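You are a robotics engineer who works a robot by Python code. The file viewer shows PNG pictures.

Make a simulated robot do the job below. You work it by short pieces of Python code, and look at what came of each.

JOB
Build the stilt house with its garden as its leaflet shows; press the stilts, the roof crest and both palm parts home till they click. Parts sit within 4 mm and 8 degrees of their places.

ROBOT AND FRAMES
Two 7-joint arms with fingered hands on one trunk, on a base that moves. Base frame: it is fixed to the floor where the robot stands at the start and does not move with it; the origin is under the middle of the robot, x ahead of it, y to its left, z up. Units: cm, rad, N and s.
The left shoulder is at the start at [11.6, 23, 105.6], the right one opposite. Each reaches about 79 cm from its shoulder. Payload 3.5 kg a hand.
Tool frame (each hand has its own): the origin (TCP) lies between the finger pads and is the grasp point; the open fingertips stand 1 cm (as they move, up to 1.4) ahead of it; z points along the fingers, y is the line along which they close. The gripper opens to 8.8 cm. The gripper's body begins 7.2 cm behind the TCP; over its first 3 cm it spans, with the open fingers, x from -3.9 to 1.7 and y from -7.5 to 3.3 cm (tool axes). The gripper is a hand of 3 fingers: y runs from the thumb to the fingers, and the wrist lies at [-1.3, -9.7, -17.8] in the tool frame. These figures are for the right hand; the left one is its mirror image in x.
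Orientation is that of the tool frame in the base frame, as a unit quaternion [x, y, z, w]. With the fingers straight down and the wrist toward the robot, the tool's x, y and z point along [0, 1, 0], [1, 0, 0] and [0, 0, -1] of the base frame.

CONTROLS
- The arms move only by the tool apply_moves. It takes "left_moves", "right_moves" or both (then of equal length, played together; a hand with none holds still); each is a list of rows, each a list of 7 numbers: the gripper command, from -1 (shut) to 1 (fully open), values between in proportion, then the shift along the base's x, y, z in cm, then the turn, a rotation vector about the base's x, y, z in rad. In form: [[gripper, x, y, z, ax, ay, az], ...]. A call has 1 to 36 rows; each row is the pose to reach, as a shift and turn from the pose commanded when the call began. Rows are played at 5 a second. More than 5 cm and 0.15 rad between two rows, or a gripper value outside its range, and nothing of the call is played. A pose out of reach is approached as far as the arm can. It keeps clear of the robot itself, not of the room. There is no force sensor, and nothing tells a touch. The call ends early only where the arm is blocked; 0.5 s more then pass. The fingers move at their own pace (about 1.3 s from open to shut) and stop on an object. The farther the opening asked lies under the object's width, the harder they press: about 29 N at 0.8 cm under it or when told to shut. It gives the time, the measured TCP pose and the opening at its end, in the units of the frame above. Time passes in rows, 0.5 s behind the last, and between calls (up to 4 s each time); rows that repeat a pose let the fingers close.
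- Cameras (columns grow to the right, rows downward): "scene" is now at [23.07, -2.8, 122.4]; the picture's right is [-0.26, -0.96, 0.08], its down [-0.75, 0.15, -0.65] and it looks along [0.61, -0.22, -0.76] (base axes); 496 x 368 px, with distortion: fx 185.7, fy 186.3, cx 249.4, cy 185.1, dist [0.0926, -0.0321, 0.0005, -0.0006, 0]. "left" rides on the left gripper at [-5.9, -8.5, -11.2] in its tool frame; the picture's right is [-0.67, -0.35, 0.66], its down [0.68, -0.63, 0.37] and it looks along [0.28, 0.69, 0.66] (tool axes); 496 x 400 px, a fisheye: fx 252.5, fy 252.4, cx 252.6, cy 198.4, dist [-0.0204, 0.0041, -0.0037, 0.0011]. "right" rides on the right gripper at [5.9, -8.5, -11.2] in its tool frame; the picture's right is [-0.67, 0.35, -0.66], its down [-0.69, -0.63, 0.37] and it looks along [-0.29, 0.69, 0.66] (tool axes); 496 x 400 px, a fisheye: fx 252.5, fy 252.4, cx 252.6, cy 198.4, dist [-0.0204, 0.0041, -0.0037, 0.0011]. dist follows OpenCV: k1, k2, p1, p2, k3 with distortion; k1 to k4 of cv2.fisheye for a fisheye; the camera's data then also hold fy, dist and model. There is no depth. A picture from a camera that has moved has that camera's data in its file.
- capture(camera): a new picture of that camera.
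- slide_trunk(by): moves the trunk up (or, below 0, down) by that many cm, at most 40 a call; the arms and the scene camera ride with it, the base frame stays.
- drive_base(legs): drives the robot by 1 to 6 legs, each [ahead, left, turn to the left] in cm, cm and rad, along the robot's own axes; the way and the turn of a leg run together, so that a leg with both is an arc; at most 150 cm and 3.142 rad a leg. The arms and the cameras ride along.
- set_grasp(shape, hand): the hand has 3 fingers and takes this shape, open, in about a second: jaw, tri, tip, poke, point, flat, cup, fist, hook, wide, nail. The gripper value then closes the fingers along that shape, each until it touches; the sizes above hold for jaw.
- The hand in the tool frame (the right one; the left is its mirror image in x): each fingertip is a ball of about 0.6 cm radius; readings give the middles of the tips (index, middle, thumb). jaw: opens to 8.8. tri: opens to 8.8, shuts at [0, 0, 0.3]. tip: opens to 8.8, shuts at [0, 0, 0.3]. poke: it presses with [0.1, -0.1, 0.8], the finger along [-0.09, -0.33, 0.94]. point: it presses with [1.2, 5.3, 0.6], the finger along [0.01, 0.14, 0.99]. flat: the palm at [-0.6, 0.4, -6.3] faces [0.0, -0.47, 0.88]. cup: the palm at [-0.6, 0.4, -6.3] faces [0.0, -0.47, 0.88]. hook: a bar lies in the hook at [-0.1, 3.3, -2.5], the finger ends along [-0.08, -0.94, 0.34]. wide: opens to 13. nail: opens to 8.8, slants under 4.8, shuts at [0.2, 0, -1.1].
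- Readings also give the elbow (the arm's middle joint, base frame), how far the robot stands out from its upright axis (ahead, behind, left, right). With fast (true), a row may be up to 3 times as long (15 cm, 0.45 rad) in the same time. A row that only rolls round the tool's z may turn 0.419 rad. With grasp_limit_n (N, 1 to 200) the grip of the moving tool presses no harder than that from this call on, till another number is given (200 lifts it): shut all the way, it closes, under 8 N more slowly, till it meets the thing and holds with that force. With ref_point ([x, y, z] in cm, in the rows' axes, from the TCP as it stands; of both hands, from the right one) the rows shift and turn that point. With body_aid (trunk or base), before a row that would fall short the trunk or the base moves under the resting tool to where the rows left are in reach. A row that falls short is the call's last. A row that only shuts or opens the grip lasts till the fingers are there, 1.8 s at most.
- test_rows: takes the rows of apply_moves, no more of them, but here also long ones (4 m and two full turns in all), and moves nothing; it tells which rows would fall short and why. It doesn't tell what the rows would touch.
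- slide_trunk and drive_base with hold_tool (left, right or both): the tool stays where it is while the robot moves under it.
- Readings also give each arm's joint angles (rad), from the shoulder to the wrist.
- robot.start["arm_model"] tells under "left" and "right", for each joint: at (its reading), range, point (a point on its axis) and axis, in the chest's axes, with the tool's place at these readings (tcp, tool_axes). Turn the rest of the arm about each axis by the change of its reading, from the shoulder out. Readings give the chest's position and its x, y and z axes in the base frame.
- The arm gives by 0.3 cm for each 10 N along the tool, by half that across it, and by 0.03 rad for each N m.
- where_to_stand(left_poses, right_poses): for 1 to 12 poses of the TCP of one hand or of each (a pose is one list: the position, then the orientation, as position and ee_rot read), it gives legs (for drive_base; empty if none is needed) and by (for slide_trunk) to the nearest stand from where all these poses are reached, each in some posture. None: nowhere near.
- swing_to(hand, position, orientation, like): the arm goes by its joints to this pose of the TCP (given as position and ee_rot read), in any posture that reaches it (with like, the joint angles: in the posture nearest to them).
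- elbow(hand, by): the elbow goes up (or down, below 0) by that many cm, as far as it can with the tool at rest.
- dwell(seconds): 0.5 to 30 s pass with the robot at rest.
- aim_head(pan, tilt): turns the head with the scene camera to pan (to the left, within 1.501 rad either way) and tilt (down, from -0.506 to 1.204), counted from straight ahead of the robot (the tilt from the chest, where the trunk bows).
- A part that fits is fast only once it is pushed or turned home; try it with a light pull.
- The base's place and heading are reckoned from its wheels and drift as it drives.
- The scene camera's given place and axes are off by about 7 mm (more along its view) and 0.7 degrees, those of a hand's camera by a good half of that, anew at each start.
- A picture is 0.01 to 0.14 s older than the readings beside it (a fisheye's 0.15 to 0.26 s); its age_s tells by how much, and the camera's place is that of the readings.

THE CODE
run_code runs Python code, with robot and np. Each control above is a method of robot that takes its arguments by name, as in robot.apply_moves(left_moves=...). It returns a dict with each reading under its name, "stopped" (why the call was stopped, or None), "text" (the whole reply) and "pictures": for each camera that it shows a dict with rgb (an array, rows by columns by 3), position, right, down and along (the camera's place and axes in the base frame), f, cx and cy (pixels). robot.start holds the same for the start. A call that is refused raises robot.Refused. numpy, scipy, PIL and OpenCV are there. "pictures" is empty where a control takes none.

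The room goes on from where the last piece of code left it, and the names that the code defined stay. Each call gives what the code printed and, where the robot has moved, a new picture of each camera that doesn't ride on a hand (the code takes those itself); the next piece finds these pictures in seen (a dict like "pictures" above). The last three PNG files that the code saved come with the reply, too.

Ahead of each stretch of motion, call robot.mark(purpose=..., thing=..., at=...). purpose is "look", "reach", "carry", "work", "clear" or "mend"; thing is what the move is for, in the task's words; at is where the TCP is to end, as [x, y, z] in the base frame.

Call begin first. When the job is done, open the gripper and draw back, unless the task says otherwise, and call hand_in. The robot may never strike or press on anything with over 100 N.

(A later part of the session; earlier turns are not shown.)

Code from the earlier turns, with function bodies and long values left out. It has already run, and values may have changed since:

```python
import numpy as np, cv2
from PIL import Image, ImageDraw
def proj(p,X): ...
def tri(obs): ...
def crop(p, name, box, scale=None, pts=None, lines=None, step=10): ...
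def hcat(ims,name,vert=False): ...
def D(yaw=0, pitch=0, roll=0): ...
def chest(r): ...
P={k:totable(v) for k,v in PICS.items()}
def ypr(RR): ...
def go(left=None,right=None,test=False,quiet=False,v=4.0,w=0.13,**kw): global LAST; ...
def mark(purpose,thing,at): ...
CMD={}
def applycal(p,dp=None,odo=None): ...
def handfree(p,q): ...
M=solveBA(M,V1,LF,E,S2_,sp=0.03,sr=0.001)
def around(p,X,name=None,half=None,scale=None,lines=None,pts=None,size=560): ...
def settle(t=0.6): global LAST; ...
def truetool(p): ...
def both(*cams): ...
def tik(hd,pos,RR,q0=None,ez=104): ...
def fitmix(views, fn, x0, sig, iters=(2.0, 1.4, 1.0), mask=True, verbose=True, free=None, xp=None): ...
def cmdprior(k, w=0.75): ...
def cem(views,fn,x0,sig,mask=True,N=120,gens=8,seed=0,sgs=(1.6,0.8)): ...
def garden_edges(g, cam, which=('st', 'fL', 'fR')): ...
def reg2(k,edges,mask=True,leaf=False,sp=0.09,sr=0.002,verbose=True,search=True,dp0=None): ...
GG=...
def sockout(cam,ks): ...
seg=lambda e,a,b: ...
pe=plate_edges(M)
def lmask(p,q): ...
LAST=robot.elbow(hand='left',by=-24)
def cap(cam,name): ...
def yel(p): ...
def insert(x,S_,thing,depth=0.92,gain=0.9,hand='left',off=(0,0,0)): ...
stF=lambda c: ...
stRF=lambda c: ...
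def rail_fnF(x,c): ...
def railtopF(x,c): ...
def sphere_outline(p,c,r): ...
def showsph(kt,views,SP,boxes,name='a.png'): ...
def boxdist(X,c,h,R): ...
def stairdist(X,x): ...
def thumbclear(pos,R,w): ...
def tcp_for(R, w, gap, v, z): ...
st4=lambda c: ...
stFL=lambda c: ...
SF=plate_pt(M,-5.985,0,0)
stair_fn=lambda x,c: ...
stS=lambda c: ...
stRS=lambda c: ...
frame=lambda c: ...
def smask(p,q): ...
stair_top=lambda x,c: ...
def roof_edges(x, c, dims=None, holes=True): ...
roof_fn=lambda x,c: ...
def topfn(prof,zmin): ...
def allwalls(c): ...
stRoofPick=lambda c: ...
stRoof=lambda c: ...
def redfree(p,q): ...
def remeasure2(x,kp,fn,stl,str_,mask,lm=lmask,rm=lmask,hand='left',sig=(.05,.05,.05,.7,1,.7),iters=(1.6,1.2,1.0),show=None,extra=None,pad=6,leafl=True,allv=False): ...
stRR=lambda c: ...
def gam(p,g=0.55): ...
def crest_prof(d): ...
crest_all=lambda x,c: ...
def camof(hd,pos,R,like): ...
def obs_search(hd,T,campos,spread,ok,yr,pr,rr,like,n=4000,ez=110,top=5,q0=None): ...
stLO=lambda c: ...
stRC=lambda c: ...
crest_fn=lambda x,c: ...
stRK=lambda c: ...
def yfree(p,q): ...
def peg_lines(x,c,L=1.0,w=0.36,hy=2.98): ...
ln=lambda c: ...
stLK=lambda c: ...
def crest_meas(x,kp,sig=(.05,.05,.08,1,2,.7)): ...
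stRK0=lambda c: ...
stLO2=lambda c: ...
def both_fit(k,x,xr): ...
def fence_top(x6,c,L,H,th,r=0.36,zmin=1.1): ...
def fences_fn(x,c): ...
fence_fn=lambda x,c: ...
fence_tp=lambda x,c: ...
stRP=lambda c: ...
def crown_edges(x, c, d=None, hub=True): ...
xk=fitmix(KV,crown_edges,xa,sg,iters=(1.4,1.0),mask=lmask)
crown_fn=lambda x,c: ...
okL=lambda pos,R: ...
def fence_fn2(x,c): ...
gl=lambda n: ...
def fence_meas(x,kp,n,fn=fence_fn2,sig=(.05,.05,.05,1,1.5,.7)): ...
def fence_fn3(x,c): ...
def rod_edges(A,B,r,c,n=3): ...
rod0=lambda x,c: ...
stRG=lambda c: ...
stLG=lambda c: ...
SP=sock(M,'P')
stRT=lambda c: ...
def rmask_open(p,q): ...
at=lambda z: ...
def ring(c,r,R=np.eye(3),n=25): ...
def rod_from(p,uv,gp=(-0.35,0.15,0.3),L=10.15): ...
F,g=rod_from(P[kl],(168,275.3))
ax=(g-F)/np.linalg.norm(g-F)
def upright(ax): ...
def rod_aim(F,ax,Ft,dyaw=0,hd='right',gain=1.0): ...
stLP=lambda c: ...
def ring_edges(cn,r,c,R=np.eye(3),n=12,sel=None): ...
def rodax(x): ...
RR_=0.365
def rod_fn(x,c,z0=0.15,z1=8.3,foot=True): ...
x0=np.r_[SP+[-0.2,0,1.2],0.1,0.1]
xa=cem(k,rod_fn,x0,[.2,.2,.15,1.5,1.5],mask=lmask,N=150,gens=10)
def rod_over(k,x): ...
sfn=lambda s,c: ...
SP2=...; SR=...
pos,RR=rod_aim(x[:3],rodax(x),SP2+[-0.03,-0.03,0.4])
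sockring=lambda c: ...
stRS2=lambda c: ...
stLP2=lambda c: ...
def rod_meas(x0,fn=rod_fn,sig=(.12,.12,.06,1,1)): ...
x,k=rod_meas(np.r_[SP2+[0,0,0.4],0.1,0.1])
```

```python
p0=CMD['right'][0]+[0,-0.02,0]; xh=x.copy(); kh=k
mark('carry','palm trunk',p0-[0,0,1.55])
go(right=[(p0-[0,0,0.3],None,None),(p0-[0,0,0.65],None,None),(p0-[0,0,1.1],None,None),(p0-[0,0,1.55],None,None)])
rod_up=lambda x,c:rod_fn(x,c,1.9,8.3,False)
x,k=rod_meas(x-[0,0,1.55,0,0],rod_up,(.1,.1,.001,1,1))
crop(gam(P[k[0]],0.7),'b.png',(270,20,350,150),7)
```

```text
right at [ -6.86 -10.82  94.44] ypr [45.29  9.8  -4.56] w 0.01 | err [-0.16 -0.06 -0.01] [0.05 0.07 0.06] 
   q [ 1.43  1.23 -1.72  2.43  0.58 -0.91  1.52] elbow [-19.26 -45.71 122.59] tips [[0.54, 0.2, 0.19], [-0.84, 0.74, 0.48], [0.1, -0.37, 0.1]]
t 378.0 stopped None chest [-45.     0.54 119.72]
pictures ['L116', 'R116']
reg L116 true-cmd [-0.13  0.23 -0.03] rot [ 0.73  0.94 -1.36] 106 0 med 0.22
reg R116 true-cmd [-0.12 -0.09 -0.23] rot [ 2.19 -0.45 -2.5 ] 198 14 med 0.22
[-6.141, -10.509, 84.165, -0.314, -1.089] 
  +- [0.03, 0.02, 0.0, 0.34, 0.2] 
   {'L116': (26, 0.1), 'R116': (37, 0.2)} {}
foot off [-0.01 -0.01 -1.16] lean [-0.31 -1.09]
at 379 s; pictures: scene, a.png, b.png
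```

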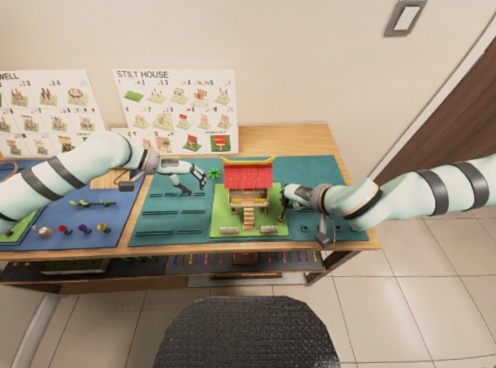

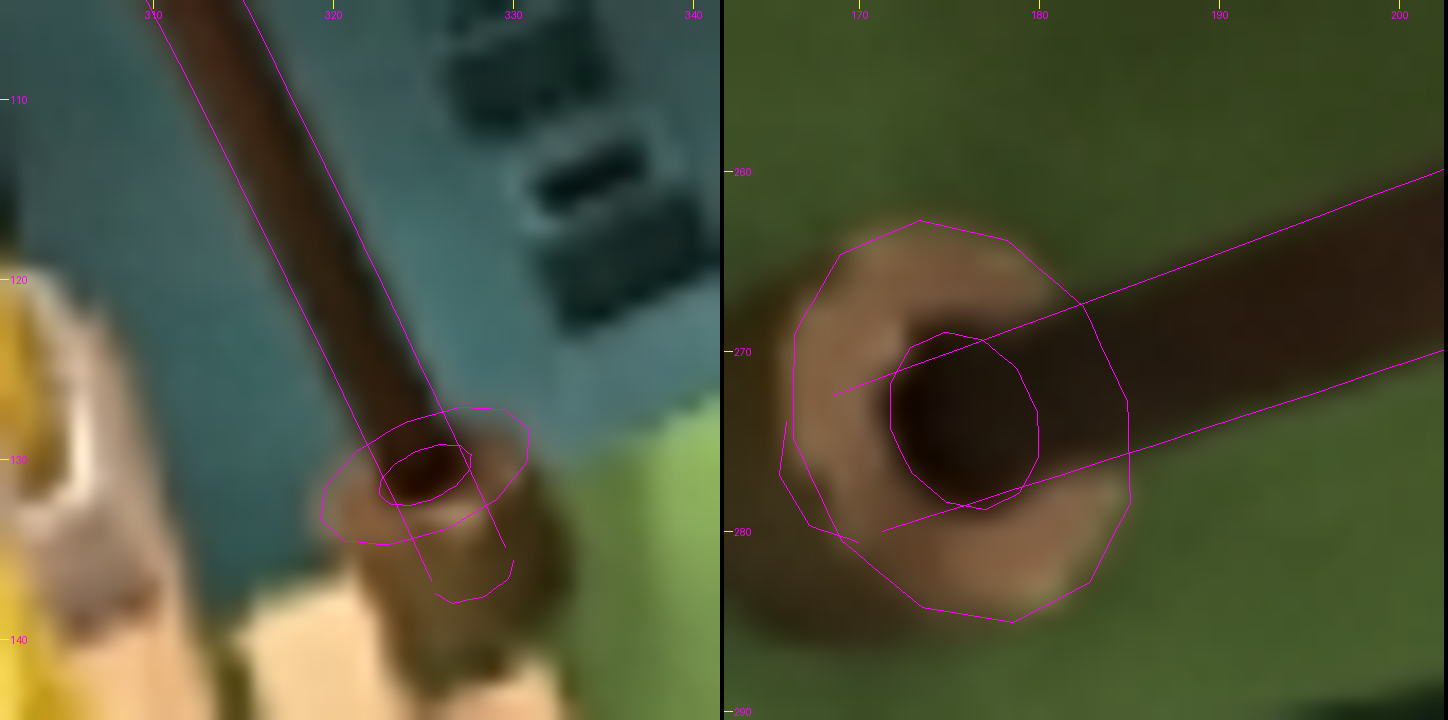

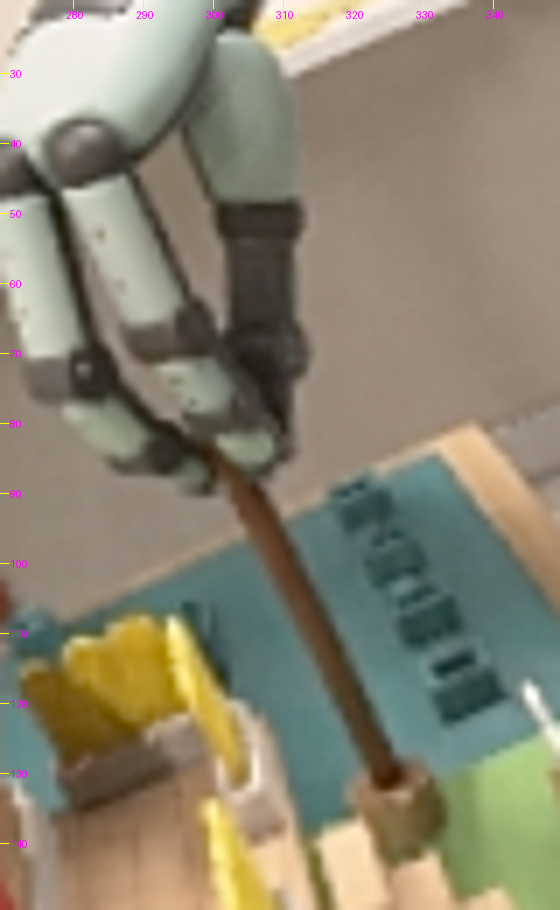

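```python
Tp,TR=truetool(P[k[1]]); a=rodax(x); print('rod in tool at grip',TR.T@(x[:3]+a*10.0-Tp),'top',TR.T@(x[:3]+a*14.5-Tp))
z_before=(Tp-CMD['right'][0])[2]
p0=CMD['right'][0]+[0.05,0.1,0]
mark('work','palm trunk',p0-[0,0,2.0])
go(right=[(p0-[0,0,0.4],None,-1.0),(p0-[0,0,1.0],None,None),(p0-[0,0,1.6],None,None),(p0-[0,0,2.1],None,None)],grasp_limit_n=2)
rod_up=lambda x,c:rod_fn(x,c,1.9,6.0,False)
x,k=rod_meas(x,rod_up,(.05,.05,.001,1,1))
crop(gam(P[k[0]],0.7),'b.png',(270,30,350,160),7)
```

```text
rod in tool at grip [-0.32  0.54  0.17] top [-0.71  1.23 -4.26]
right at [ -6.79 -10.7   92.67] ypr [45.2   9.77 -4.8 ] w 0.01 | err [-0.13 -0.04  0.32] [-0.14 -0.08 -0.07] 
   q [ 1.39  1.19 -1.74  2.4   0.5  -0.91  1.55] elbow [-18.93 -45.02 121.45] tips [[0.54, 0.2, 0.19], [-0.98, 0.66, 0.33], [-0.01, -0.54, 0.15]]
t 379.7 stopped None chest [-45.18   0.5  119.67]
pictures ['L117', 'R117']
reg L117 true-cmd [-0.15  0.22 -0.03] rot [ 0.58  1.17 -1.3 ] 106 0 med 0.18
reg R117 true-cmd [-0.07  0.06  0.05] rot [ 2.09  0.03 -2.67] 210 14 med 0.20
[-6.132, -10.452, 84.165, 0.518, -0.072] 
  +- [0.03, 0.02, 0.0, 0.47, 0.29] 
   {'L117': (16, 0.09), 'R117': (26, 0.2)} {}
foot off [ 0.    0.05 -1.16] lean [ 0.52 -0.07]
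at 380 s; pictures: scene, a.png, b.png
```

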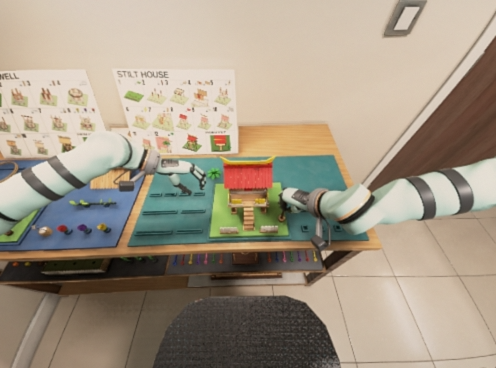

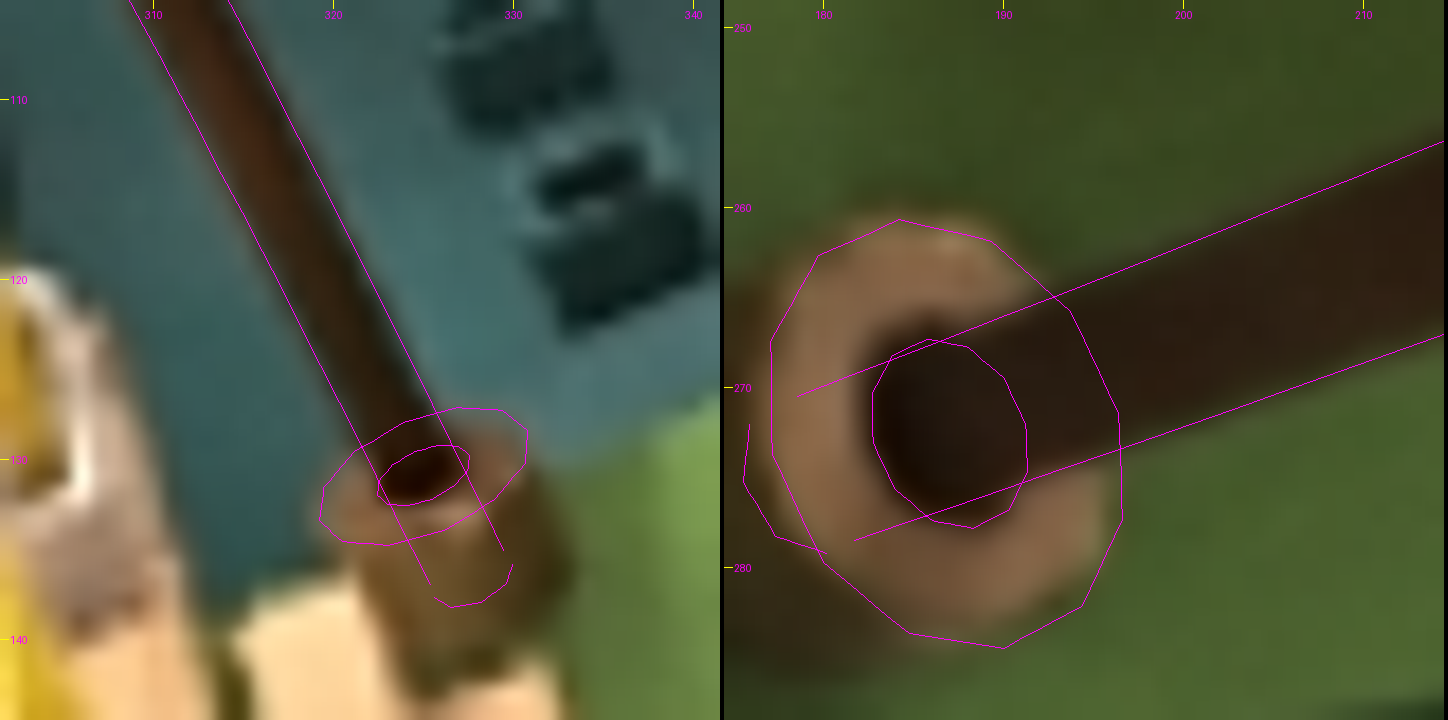

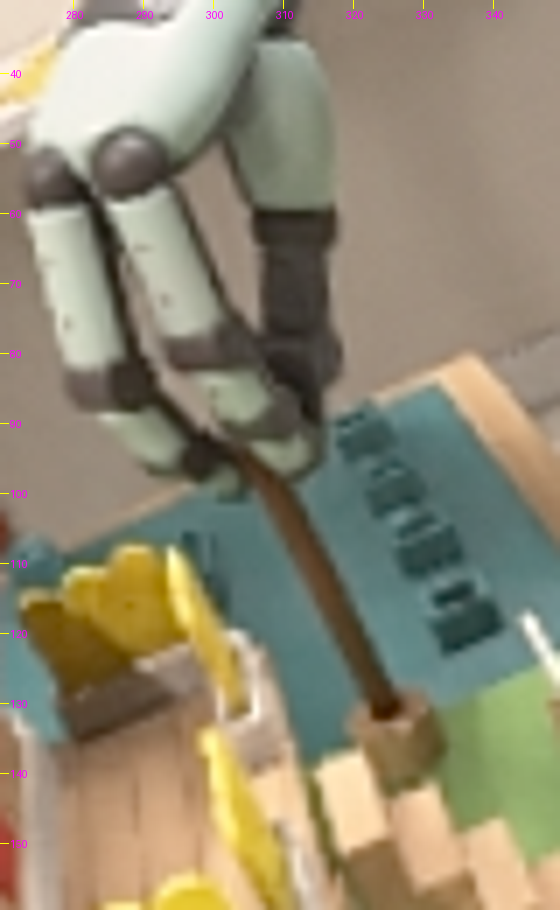

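```python
p1=CMD['right'][0].copy(); mark('work','palm trunk',p1-[0,0,0.2])
go(right=[(p1-[0,0,0.3],None,None),(p1-[0,0,0.55],None,None)])
x,k=rod_meas(x,rod_up,(.05,.05,.001,1,1))
print('true z',truetool(P[k[1]])[0])
crop(gam(P[k[0]],0.7),'b.png',(270,30,350,160),7)
```

```text
right at [ -6.65 -10.63  92.43] ypr [45.33  9.95 -5.  ] w 0.01 | err [0.01 0.04 0.63] [-0.15 -0.34  0.03] 
   q [ 1.38  1.19 -1.73  2.4   0.49 -0.92  1.55] elbow [-18.78 -44.89 121.28] tips [[0.54, 0.2, 0.19], [-0.98, 0.66, 0.33], [-0.01, -0.54, 0.15]]
t 381.0 stopped None chest [-45.11   0.63 119.68]
pictures ['L118', 'R118']
reg L118 true-cmd [-0.18  0.24 -0.03] rot [ 0.84  1.47 -1.25] 104 0 med 0.19
reg R118 true-cmd [-0.06  0.1   0.41] rot [ 3.52 -2.15 -2.06] 207 13 med 0.21
[-6.133, -10.455, 84.165, 0.315, 0.103] 
  +- [0.03, 0.02, 0.0, 0.47, 0.29] 
   {'L118': (16, 0.1), 'R118': (27, 0.19)} {}
foot off [-0.    0.04 -1.16] lean [0.32 0.1 ]
true z [ -6.71 -10.56  92.2 ]
at 381 s; pictures: scene, a.png, b.png
```

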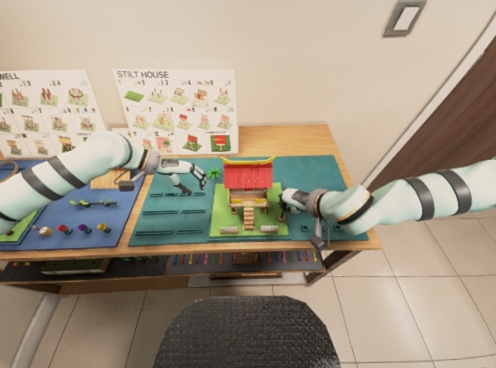

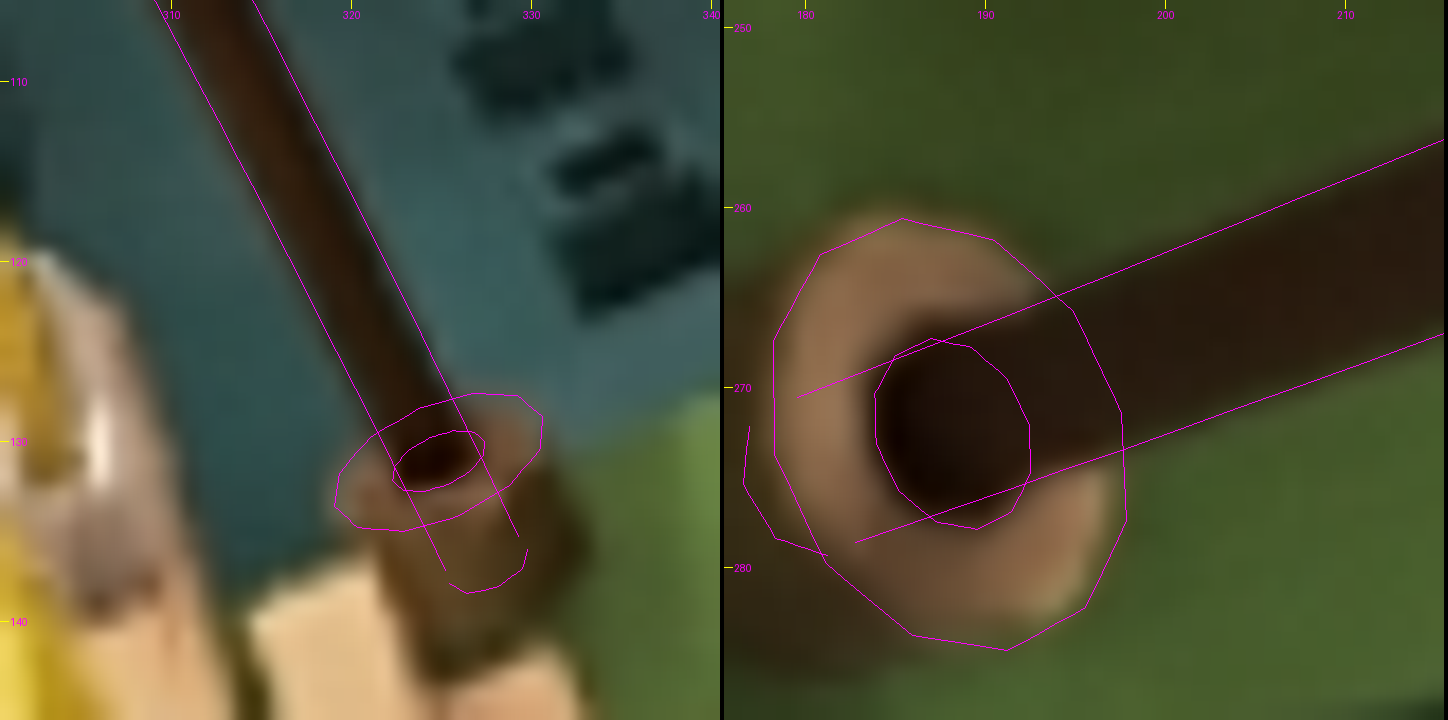

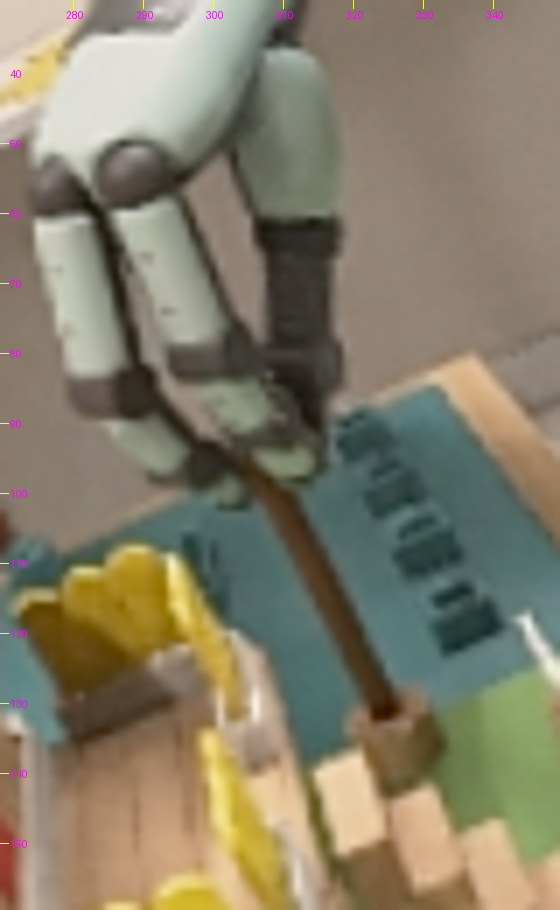

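```python
p1=CMD['right'][0].copy(); mark('work','palm trunk',p1+[0,0,2.5])
go(right=[(p1+[0,0,0.7],None,-1.0),(p1+[0,0,1.3],None,None),(p1+[0,0,1.9],None,None),(p1+[0,0,2.5],None,None)],grasp_limit_n=1.5)
x,k=rod_meas(x,rod_up,(.05,.05,.001,1,1))
crop(gam(P[k[0]],0.7),'b.png',(270,30,350,160),7)
```

```text
right at [ -6.75 -10.61  94.13] ypr [45.29  9.69 -4.6 ] w 0.01 | err [-0.1   0.06 -0.17] [-0.05  0.12  0.05] 
   q [ 1.43  1.22 -1.72  2.43  0.57 -0.92  1.53] elbow [-18.95 -45.8  122.36] tips [[0.46, 0.44, 0.3], [-1.05, 0.71, 0.48], [0.12, -0.45, 0.14]]
t 382.6 stopped None chest [-45.15   0.51 119.8 ]
pictures ['L119', 'R119']
reg L119 true-cmd [-0.18  0.21 -0.3 ] rot [ 3.94 -0.75 -1.79] 95 0 med 0.25
reg R119 true-cmd [ 0.29  0.11 -0.12] rot [-1.94 -1.87  1.51] 94 13 med 0.23
[-6.099, -10.526, 84.165, 0.727, 1.395] 
  +- [0.03, 0.03, 0.0, 0.47, 0.37] 
   {'L119': (16, 0.08), 'R119': (19, 0.09)} {}
foot off [ 0.03 -0.03 -1.16] lean [0.73 1.39]
at 383 s; pictures: scene, a.png, b.png
```

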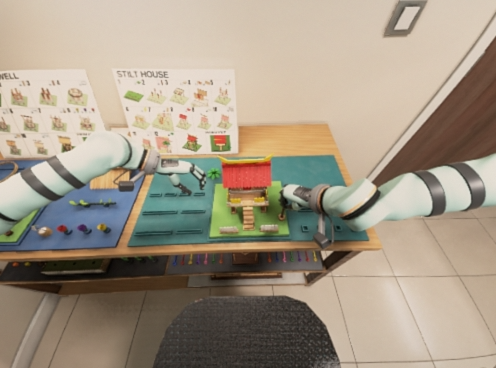

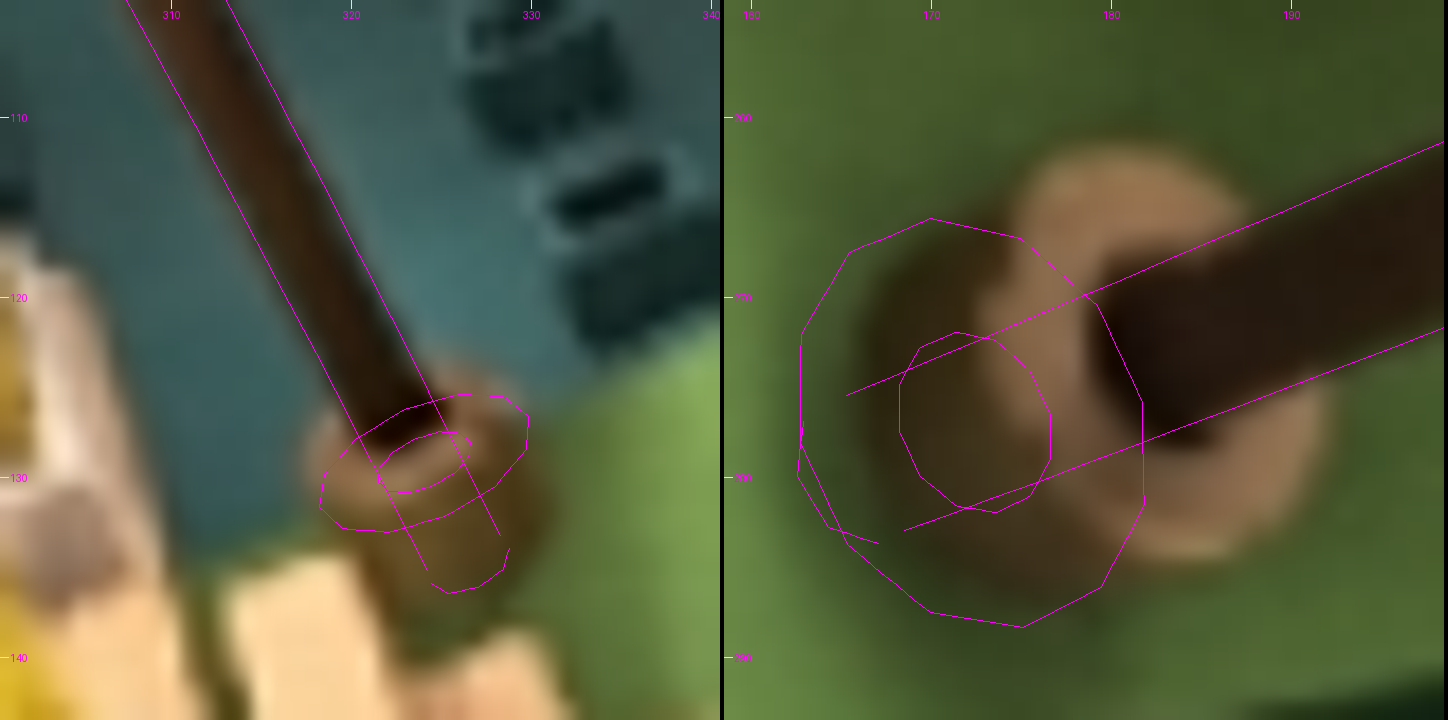

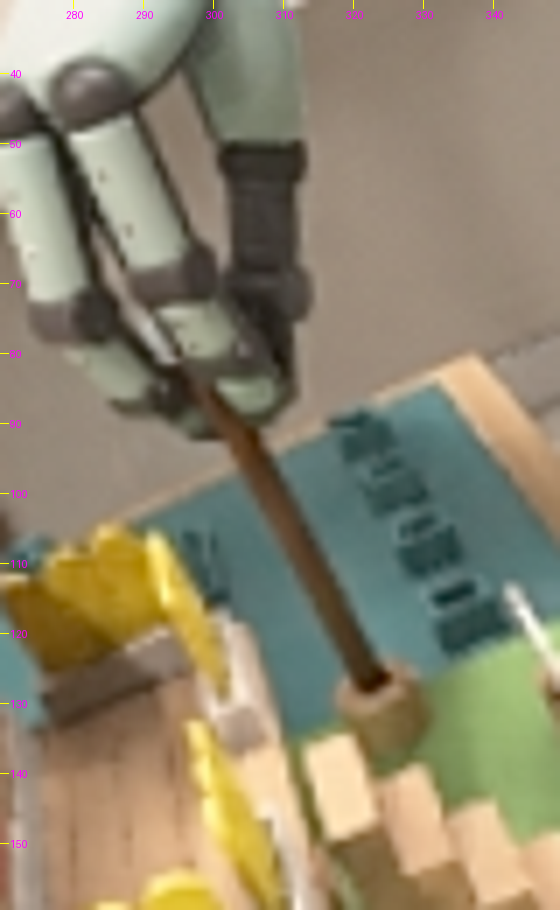

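```python
for kk,f in zip(k,('a.png','b.png')):
    M['d'+kk]=M['d'+kk[0]+'116'].copy() if kk[0]=='L' else cmdprior(kk); applycal(P[kk],M['d'+kk])
M['dL119']=M['dL118'].copy(); 
P['L119']['position']=P['L118']['position'].copy()
for a_ in('right','down','along'): P['L119'][a_]=P['L118'][a_].copy()
pl=[np.array(e) for e in pe]+[ring(SP2,0.99)]
crop(P['L119'],'a.png',(160,60,440,310),4,lines=pl); crop(P['R119'],'b.png',(60,60,320,330),4,lines=pl)
print(tri([(P['L119'],(323,127.3)),(P['R119'],(182.7,273))])[0]-SP2)
```

```text
[0.09 0.08 0.89]
at 383 s; pictures: a.png, b.png
```

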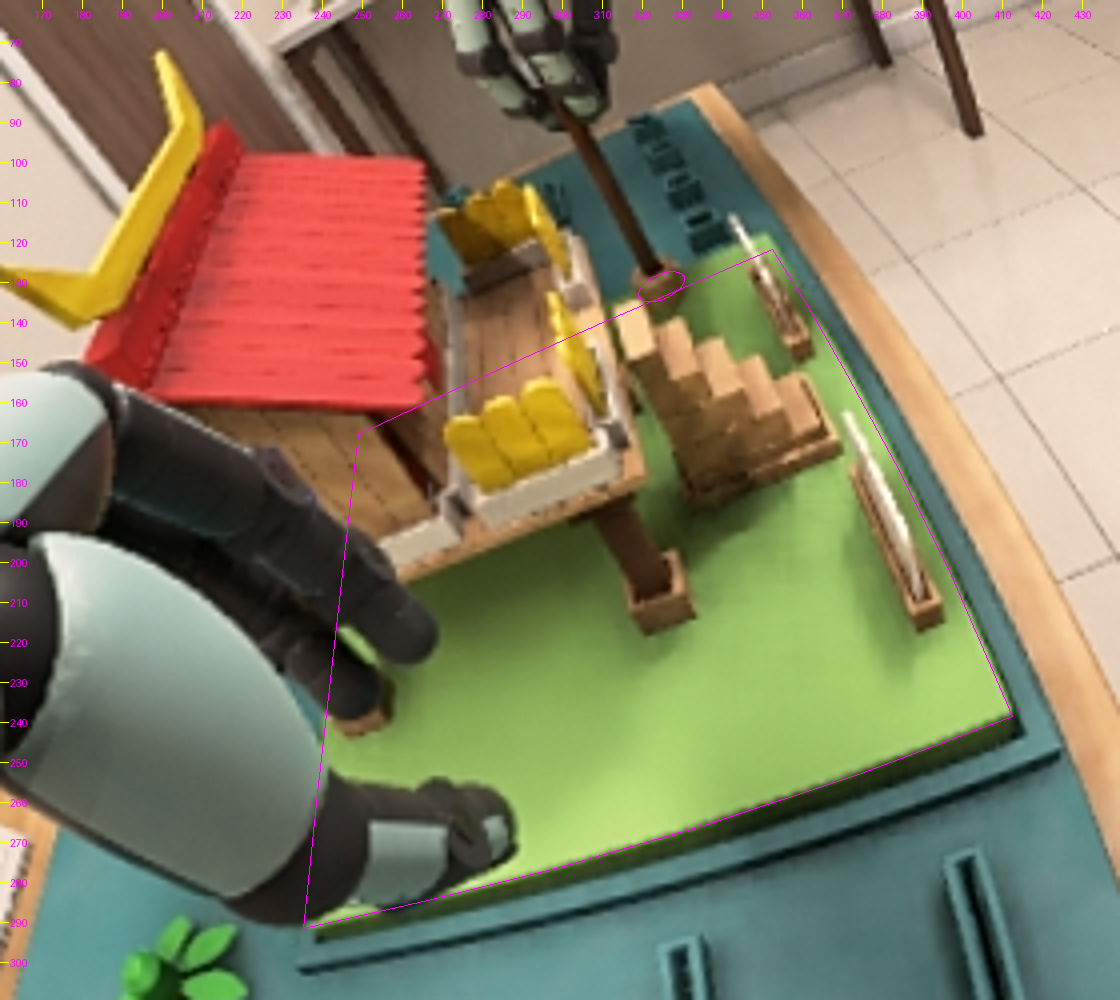

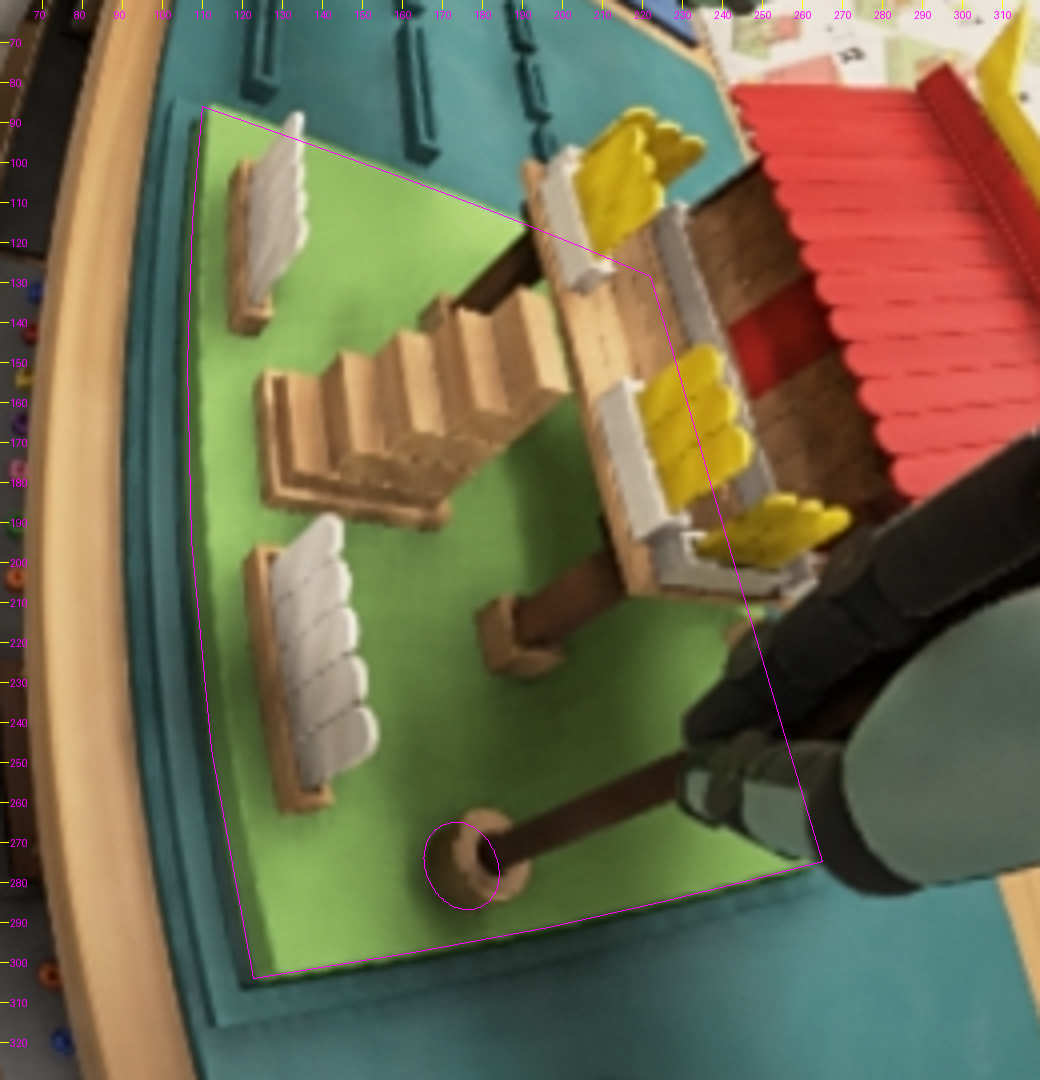

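```python
p1=CMD['right'][0].copy(); mark('mend','palm trunk',p1-[0,0,1.15])
go(right=[(p1-[0,0,1.15],None,None,0.25)])
x,k=rod_meas(np.r_[SP2-[0,0,1.4],0.1,0.1],rod_up,(.05,.05,.001,1,1))
crop(P[k[0]],'b.png',(160,60,440,310),4,lines=pl); crop(P[k[1]],'c.png',(60,60,320,330),4,lines=pl)
```

```text
right at [ -6.88 -10.78  93.3 ] ypr [45.18  9.69 -4.58] w 0.01 | err [-0.22 -0.12  0.15] [-0.04  0.13 -0.05] 
   q [ 1.4   1.21 -1.72  2.41  0.54 -0.91  1.54] elbow [-18.74 -45.53 121.56] tips [[0.45, 0.17, 0.18], [-1.04, 0.71, 0.48], [0.12, -0.45, 0.14]]
t 384.5 stopped None chest [-45.1    0.52 119.61]
pictures ['L120', 'R120']
reg L120 true-cmd [-0.12  0.21 -0.03] rot [ 0.43  0.44 -2.18] 102 0 med 0.17
reg R120 true-cmd [-0.15 -0.08 -0.05] rot [ 2.11 -0.23 -2.64] 206 14 med 0.20
[-6.123, -10.462, 83.927, 0.721, 0.179] 
  +- [0.03, 0.02, 0.0, 0.47, 0.31] 
   {'L120': (16, 0.1), 'R120': (25, 0.18)} {}
foot off [ 0.01  0.04 -1.4 ] lean [0.72 0.18]
at 385 s; pictures: scene, a.png, b.png, c.png
```

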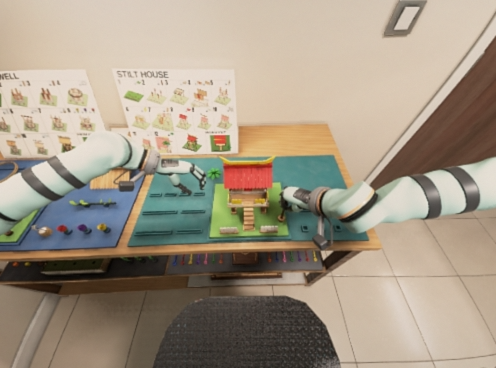

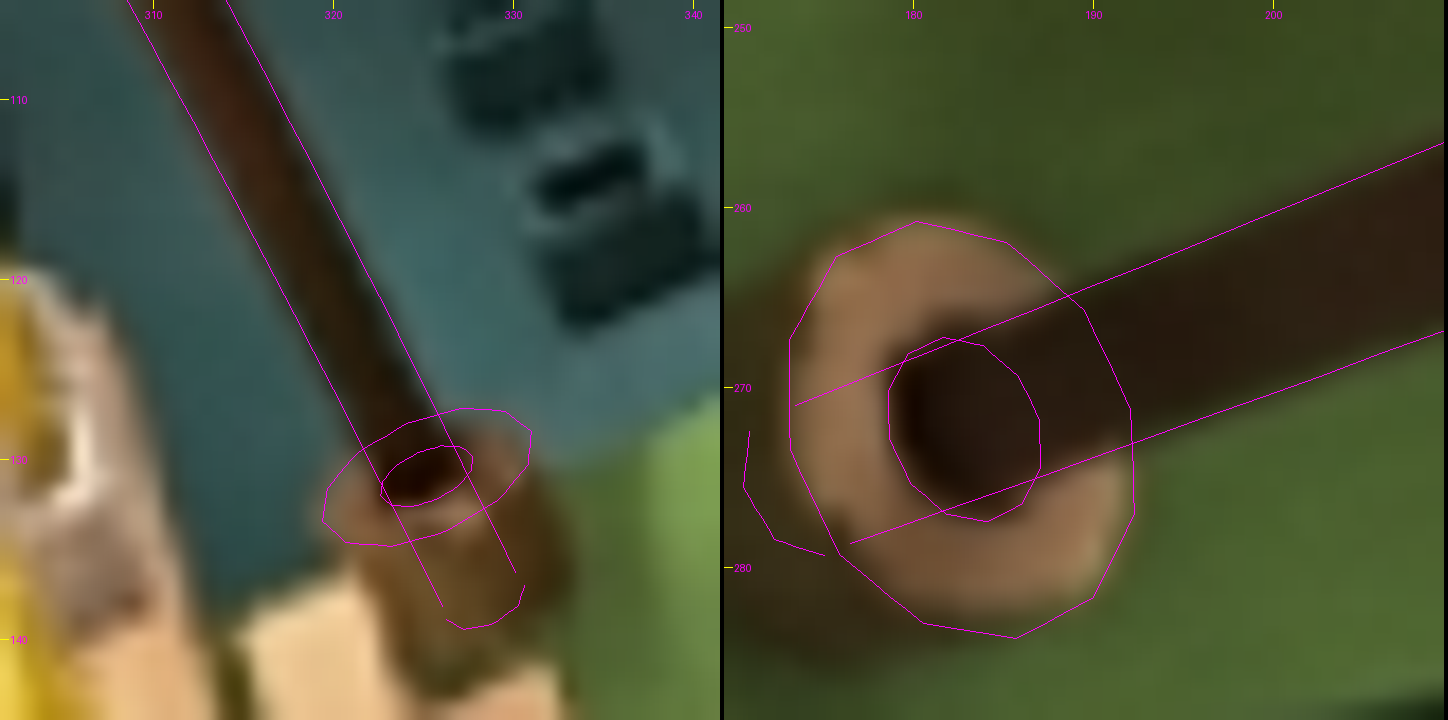

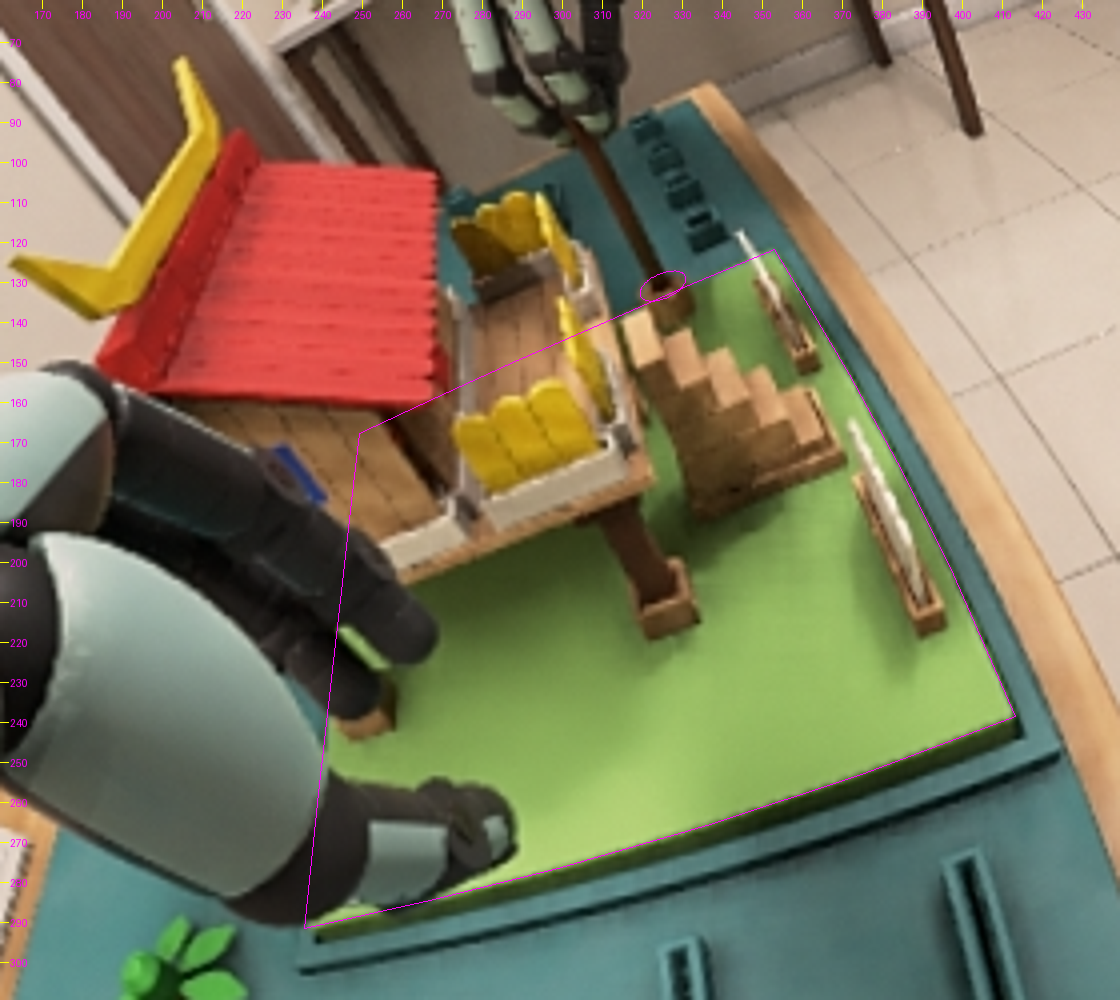

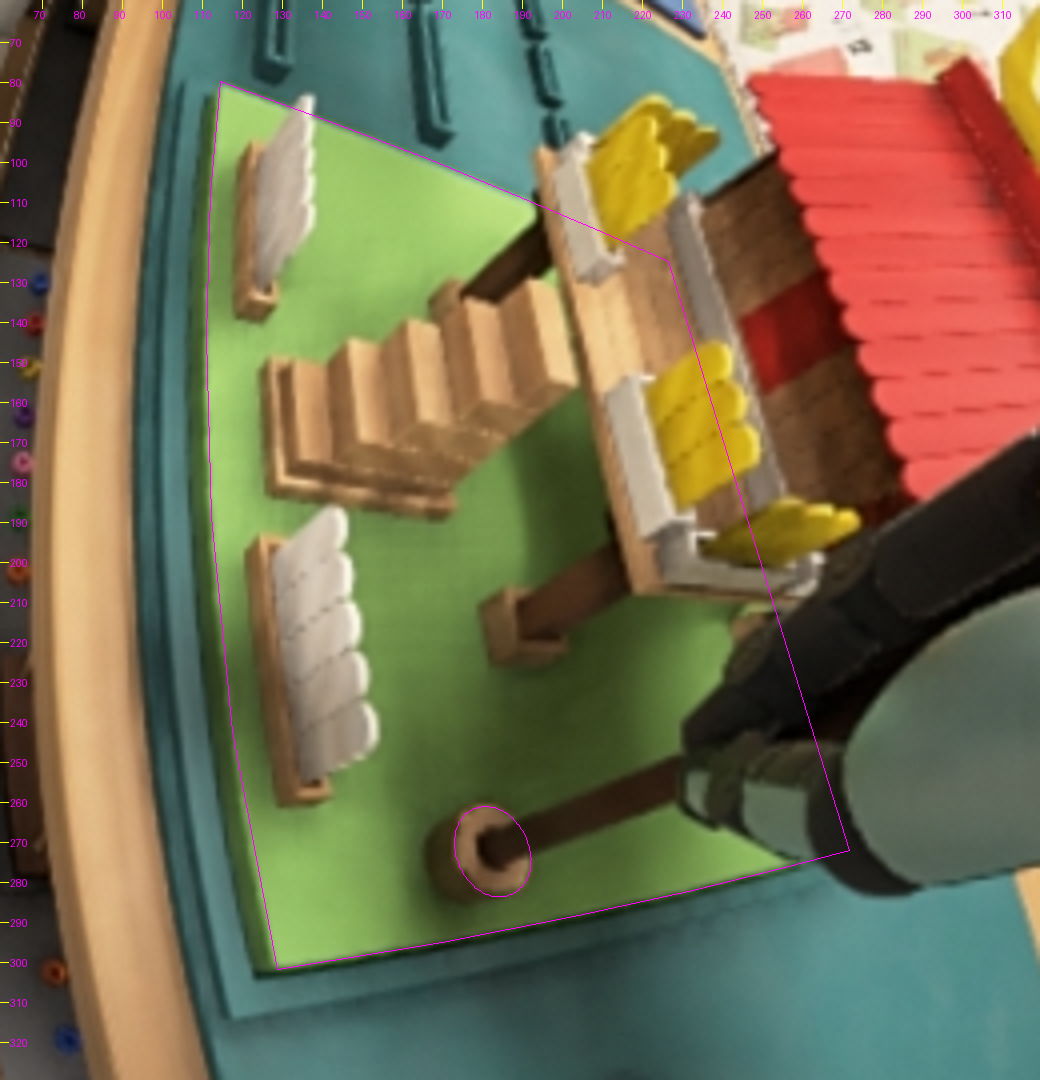

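```python
cp,cR=chest(LAST)
TT=np.array([-6.02,-10.45,98.6])
T=[TT+[0,0,4.2],TT+[3.3,0,2],TT+[-3.3,0,2],TT-[0,0,6],TT+[0,-3.3,0],TT-[0,0,13]]
okR=lambda pos,R: max((pos+R@np.array(t))[1] for t in([0,0,1],[-1,4.5,-2],[1.5,4,-6],[-2,4,-6]))<-19.0 and pos[2]>91
o=obs_search('right',T,[-6,-33,105],2.5,okR,(30,110),(0,35),(-25,35),'R120',n=8000,top=6,ez=122)
for yaw in(-52,): 
    tik('left',np.array([14.36,13.04,84.83]),D(yaw,2,0)); tik('left',TT+[0,0,2.5],D(yaw-7,2,0),None,112); tik('left',TT+[0,0,2.5],D(yaw-58,2,0),None,112)
```

```text
102 [75. 23. 34.] [ -3.57 -22.7   96.25] [ -5.52 -35.28 104.67]
right [ -3.57 -22.7   96.25] [74.61 22.59 34.38] [ 1.43  1.22 -1.88  1.41 -0.42  1.47  1.17] 0.0 0.00 elbow [-19.36 -45.4  122.01] reach 48.4
103 [80. 26. 25.] [ -2.17 -22.32  97.3 ] [ -5.01 -35.15 105.05]
right [ -2.17 -22.32  97.3 ] [80.18 25.82 24.99] [ 1.4   1.24 -1.78  1.43 -0.45  1.43  1.1 ] 0.0 0.00 elbow [-19.88 -45.85 122.01] reach 48.1
106 [68. 24. 32.] [ -4.19 -22.65  97.12] [ -8.2  -34.97 105.19]
right [ -4.19 -22.65  97.12] [67.98 24.41 31.83] [ 1.32  1.35 -1.73  1.58 -0.37  1.26  1.27] 0.0 0.00 elbow [-22.78 -48.05 122.01] reach 45.5
110 [80. 17. 28.] [ -3.52 -23.89  97.59] [ -5.54 -35.46 107.33]
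right [ -3.52 -23.89  97.59] [79.77 16.77 28.06] [ 0.77  1.11 -0.67  1.47  2.85 -1.76 -0.44] 0.0 0.00 elbow [-24.12 -47.2  110.76] reach 47.5
111 [68. 23. 31.] [ -3.58 -23.2   98.67] [ -7.73 -35.31 106.96]
right [ -3.58 -23.2   98.67] [67.87 23.42 31.  ] [ 1.29  1.38 -1.62  1.58 -0.45  1.27  1.37] 0.0 0.00 elbow [-23.54 -48.55 122.02] reach 45.4
112 [75. 20. 24.] [ -3.1  -23.05  98.22] [ -7.16 -34.66 107.25]
right [ -3.1  -23.05  98.22] [74.59 20.03 24.  ] [ 1.29  1.37 -1.56  1.59 -0.6   1.25  1.4 ] 0.0 0.00 elbow [-23.16 -48.3  122.03] reach 45.2
left [14.36 13.04 84.83] [-52.   2.  -0.] [ 0.91  0.58 -0.72  1.19  1.5  -1.09 -0.13] 0.0 0.00 elbow [-16.35  35.3  104.01] reach 51.9
left [ -6.02 -10.45 101.1 ] [-59.   2.   0.] [ 1.31  0.42 -1.05  1.91  1.37 -1.51  1.08] 0.0 0.00 elbow [-10.42  27.   112.  ] reach 38.6
left [ -6.02 -10.45 101.1 ] [-110.    2.    0.] [ 1.32  0.36 -0.96  1.56  2.05 -1.5  -0.15] 0.0 0.00 elbow [-10.31  25.28 112.  ] reach 45.8
at 385 s; pictures: none, as the robot has not moved
```

```python
for pos,a in(((0,-25,97),(55,10,10)),((0,-25,96),(60,8,5)),((-1,-25,96.5),(45,10,15)),((1,-25,97),(70,8,0)),((0,-26,97.5),(50,14,5))):
    pos=np.array(pos,float); c=camof('right',pos,D(*a),'R120'); q=proj(c,np.array(T)); print(c['position'],q.round().tolist(),handfree(c,q)); tik('right',pos,D(*a),None,124)
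```

```text
[ -9.15 -31.3  107.46] [[186.0, 32.0], [207.0, 68.0], [138.0, 40.0], [138.0, 124.0], [161.0, 90.0], [120.0, 171.0]] [ True  True  True  True  True  True]
right [  0. -25.  97.] [55. 10. 10.] [ 1.27  1.52 -1.5   1.86  2.6  -0.64 -0.74] 0.0 0.00 elbow [-26.82 -50.16 123.94] reach 39.7
[ -9.26 -31.19 106.44] [[218.0, 16.0], [234.0, 56.0], [168.0, 18.0], [157.0, 104.0], [186.0, 71.0], [132.0, 150.0]] [ True  True  True  True  True  True]
right [  0. -25.  96.] [60.  8.  5.] [ 1.29  1.5  -1.53  1.87  2.5  -0.63 -0.76] 0.0 0.00 elbow [-26.26 -49.89 123.94] reach 39.5
[-10.39 -30.41 107.25] [[164.0, 34.0], [189.0, 67.0], [115.0, 49.0], [126.0, 134.0], [148.0, 97.0], [114.0, 183.0]] [ True  True  True  True  True  True]
right [ -1.  -25.   96.5] [45. 10. 15.] [ 1.22  1.56 -1.49  1.93  2.54 -0.51 -0.6 ] 0.0 0.00 elbow [-28.15 -50.75 123.93] reach 38.2
[ -7.96 -32.3  106.97] [[237.0, 26.0], [247.0, 67.0], [190.0, 22.0], [168.0, 103.0], [197.0, 73.0], [139.0, 143.0]] [ True  True  True  True  True  True]
right [  1. -25.  97.] [70.  8.  0.] [ 1.31  1.47 -1.5   1.81  2.58 -0.75 -0.92] 0.0 0.00 elbow [-25.4  -49.44 123.94] reach 40.8
[-10.86 -31.28 106.84] [[177.0, 24.0], [193.0, 62.0], [128.0, 30.0], [120.0, 115.0], [149.0, 82.0], [98.0, 162.0]] [ True  True  True  True  True  True]
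right [  0.  -26.   97.5] [50. 14.  5.] [ 1.16  1.6  -1.41  1.97 -0.91  0.44  2.19] 0.0 0.00 elbow [-29.38 -51.2  124.08] reach 37.3
at 385 s; pictures: none, as the robot has not moved
```

```python
import inspect
from PIL import Image
ks=both('left','right'); cap('scene','S200')
ims=[P[k]['rgb'] for k in ks]+[P['S200']['rgb']]
for im,n in zip(ims,['a.png','b.png','c.png']):
    Image.fromarray(im).resize((im.shape[1]*2,im.shape[0]*2),Image.LANCZOS).save(n)
print(xk, TT, SP2)
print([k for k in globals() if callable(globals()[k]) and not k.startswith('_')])
```

```text
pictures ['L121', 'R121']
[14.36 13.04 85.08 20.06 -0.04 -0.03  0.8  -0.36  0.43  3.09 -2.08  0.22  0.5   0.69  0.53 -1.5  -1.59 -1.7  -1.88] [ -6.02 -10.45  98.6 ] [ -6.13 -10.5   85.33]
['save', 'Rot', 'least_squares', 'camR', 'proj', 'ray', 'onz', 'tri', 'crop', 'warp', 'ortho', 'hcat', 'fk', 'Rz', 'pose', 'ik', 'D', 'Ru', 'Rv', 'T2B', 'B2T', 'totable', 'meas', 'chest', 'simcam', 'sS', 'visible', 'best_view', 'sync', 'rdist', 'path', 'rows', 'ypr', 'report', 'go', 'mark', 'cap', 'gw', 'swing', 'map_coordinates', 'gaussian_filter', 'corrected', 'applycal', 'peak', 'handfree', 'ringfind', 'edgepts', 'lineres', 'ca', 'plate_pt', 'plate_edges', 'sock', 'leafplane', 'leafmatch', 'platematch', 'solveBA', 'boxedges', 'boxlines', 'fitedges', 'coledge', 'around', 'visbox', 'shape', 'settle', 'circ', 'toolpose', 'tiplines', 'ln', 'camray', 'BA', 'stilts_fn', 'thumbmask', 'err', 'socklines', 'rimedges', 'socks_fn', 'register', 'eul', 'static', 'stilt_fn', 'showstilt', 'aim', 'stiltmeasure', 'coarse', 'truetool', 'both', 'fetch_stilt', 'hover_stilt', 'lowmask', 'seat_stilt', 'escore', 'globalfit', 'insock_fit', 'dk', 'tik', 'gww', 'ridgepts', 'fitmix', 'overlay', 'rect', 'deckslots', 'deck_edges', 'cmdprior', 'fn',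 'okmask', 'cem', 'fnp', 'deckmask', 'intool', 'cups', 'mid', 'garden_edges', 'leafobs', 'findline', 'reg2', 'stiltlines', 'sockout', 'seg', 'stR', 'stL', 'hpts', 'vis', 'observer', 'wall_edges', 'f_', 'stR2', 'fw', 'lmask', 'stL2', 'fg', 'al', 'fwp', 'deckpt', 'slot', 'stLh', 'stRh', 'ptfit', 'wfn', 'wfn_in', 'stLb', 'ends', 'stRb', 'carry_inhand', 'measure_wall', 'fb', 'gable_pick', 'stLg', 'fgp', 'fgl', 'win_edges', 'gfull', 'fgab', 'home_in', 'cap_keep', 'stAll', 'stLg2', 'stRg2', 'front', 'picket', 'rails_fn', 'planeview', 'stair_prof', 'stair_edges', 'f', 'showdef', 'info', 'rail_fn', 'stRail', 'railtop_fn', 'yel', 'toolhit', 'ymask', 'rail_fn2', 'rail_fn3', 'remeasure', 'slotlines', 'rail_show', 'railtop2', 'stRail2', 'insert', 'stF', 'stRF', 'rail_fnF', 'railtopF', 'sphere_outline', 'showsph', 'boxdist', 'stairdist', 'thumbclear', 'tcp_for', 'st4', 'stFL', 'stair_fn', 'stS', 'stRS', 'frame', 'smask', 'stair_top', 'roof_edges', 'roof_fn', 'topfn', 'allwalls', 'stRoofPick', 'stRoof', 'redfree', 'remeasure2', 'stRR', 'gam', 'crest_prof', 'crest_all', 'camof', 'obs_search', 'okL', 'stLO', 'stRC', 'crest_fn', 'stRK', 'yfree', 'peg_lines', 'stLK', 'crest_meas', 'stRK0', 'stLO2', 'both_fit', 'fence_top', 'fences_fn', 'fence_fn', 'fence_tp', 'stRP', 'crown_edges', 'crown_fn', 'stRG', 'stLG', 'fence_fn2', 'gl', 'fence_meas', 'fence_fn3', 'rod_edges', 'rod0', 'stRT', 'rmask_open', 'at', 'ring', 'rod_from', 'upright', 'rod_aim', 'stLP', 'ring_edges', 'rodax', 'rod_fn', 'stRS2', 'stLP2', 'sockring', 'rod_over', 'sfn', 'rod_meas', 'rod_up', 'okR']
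at 385 s; pictures: a.png, b.png, c.png
```

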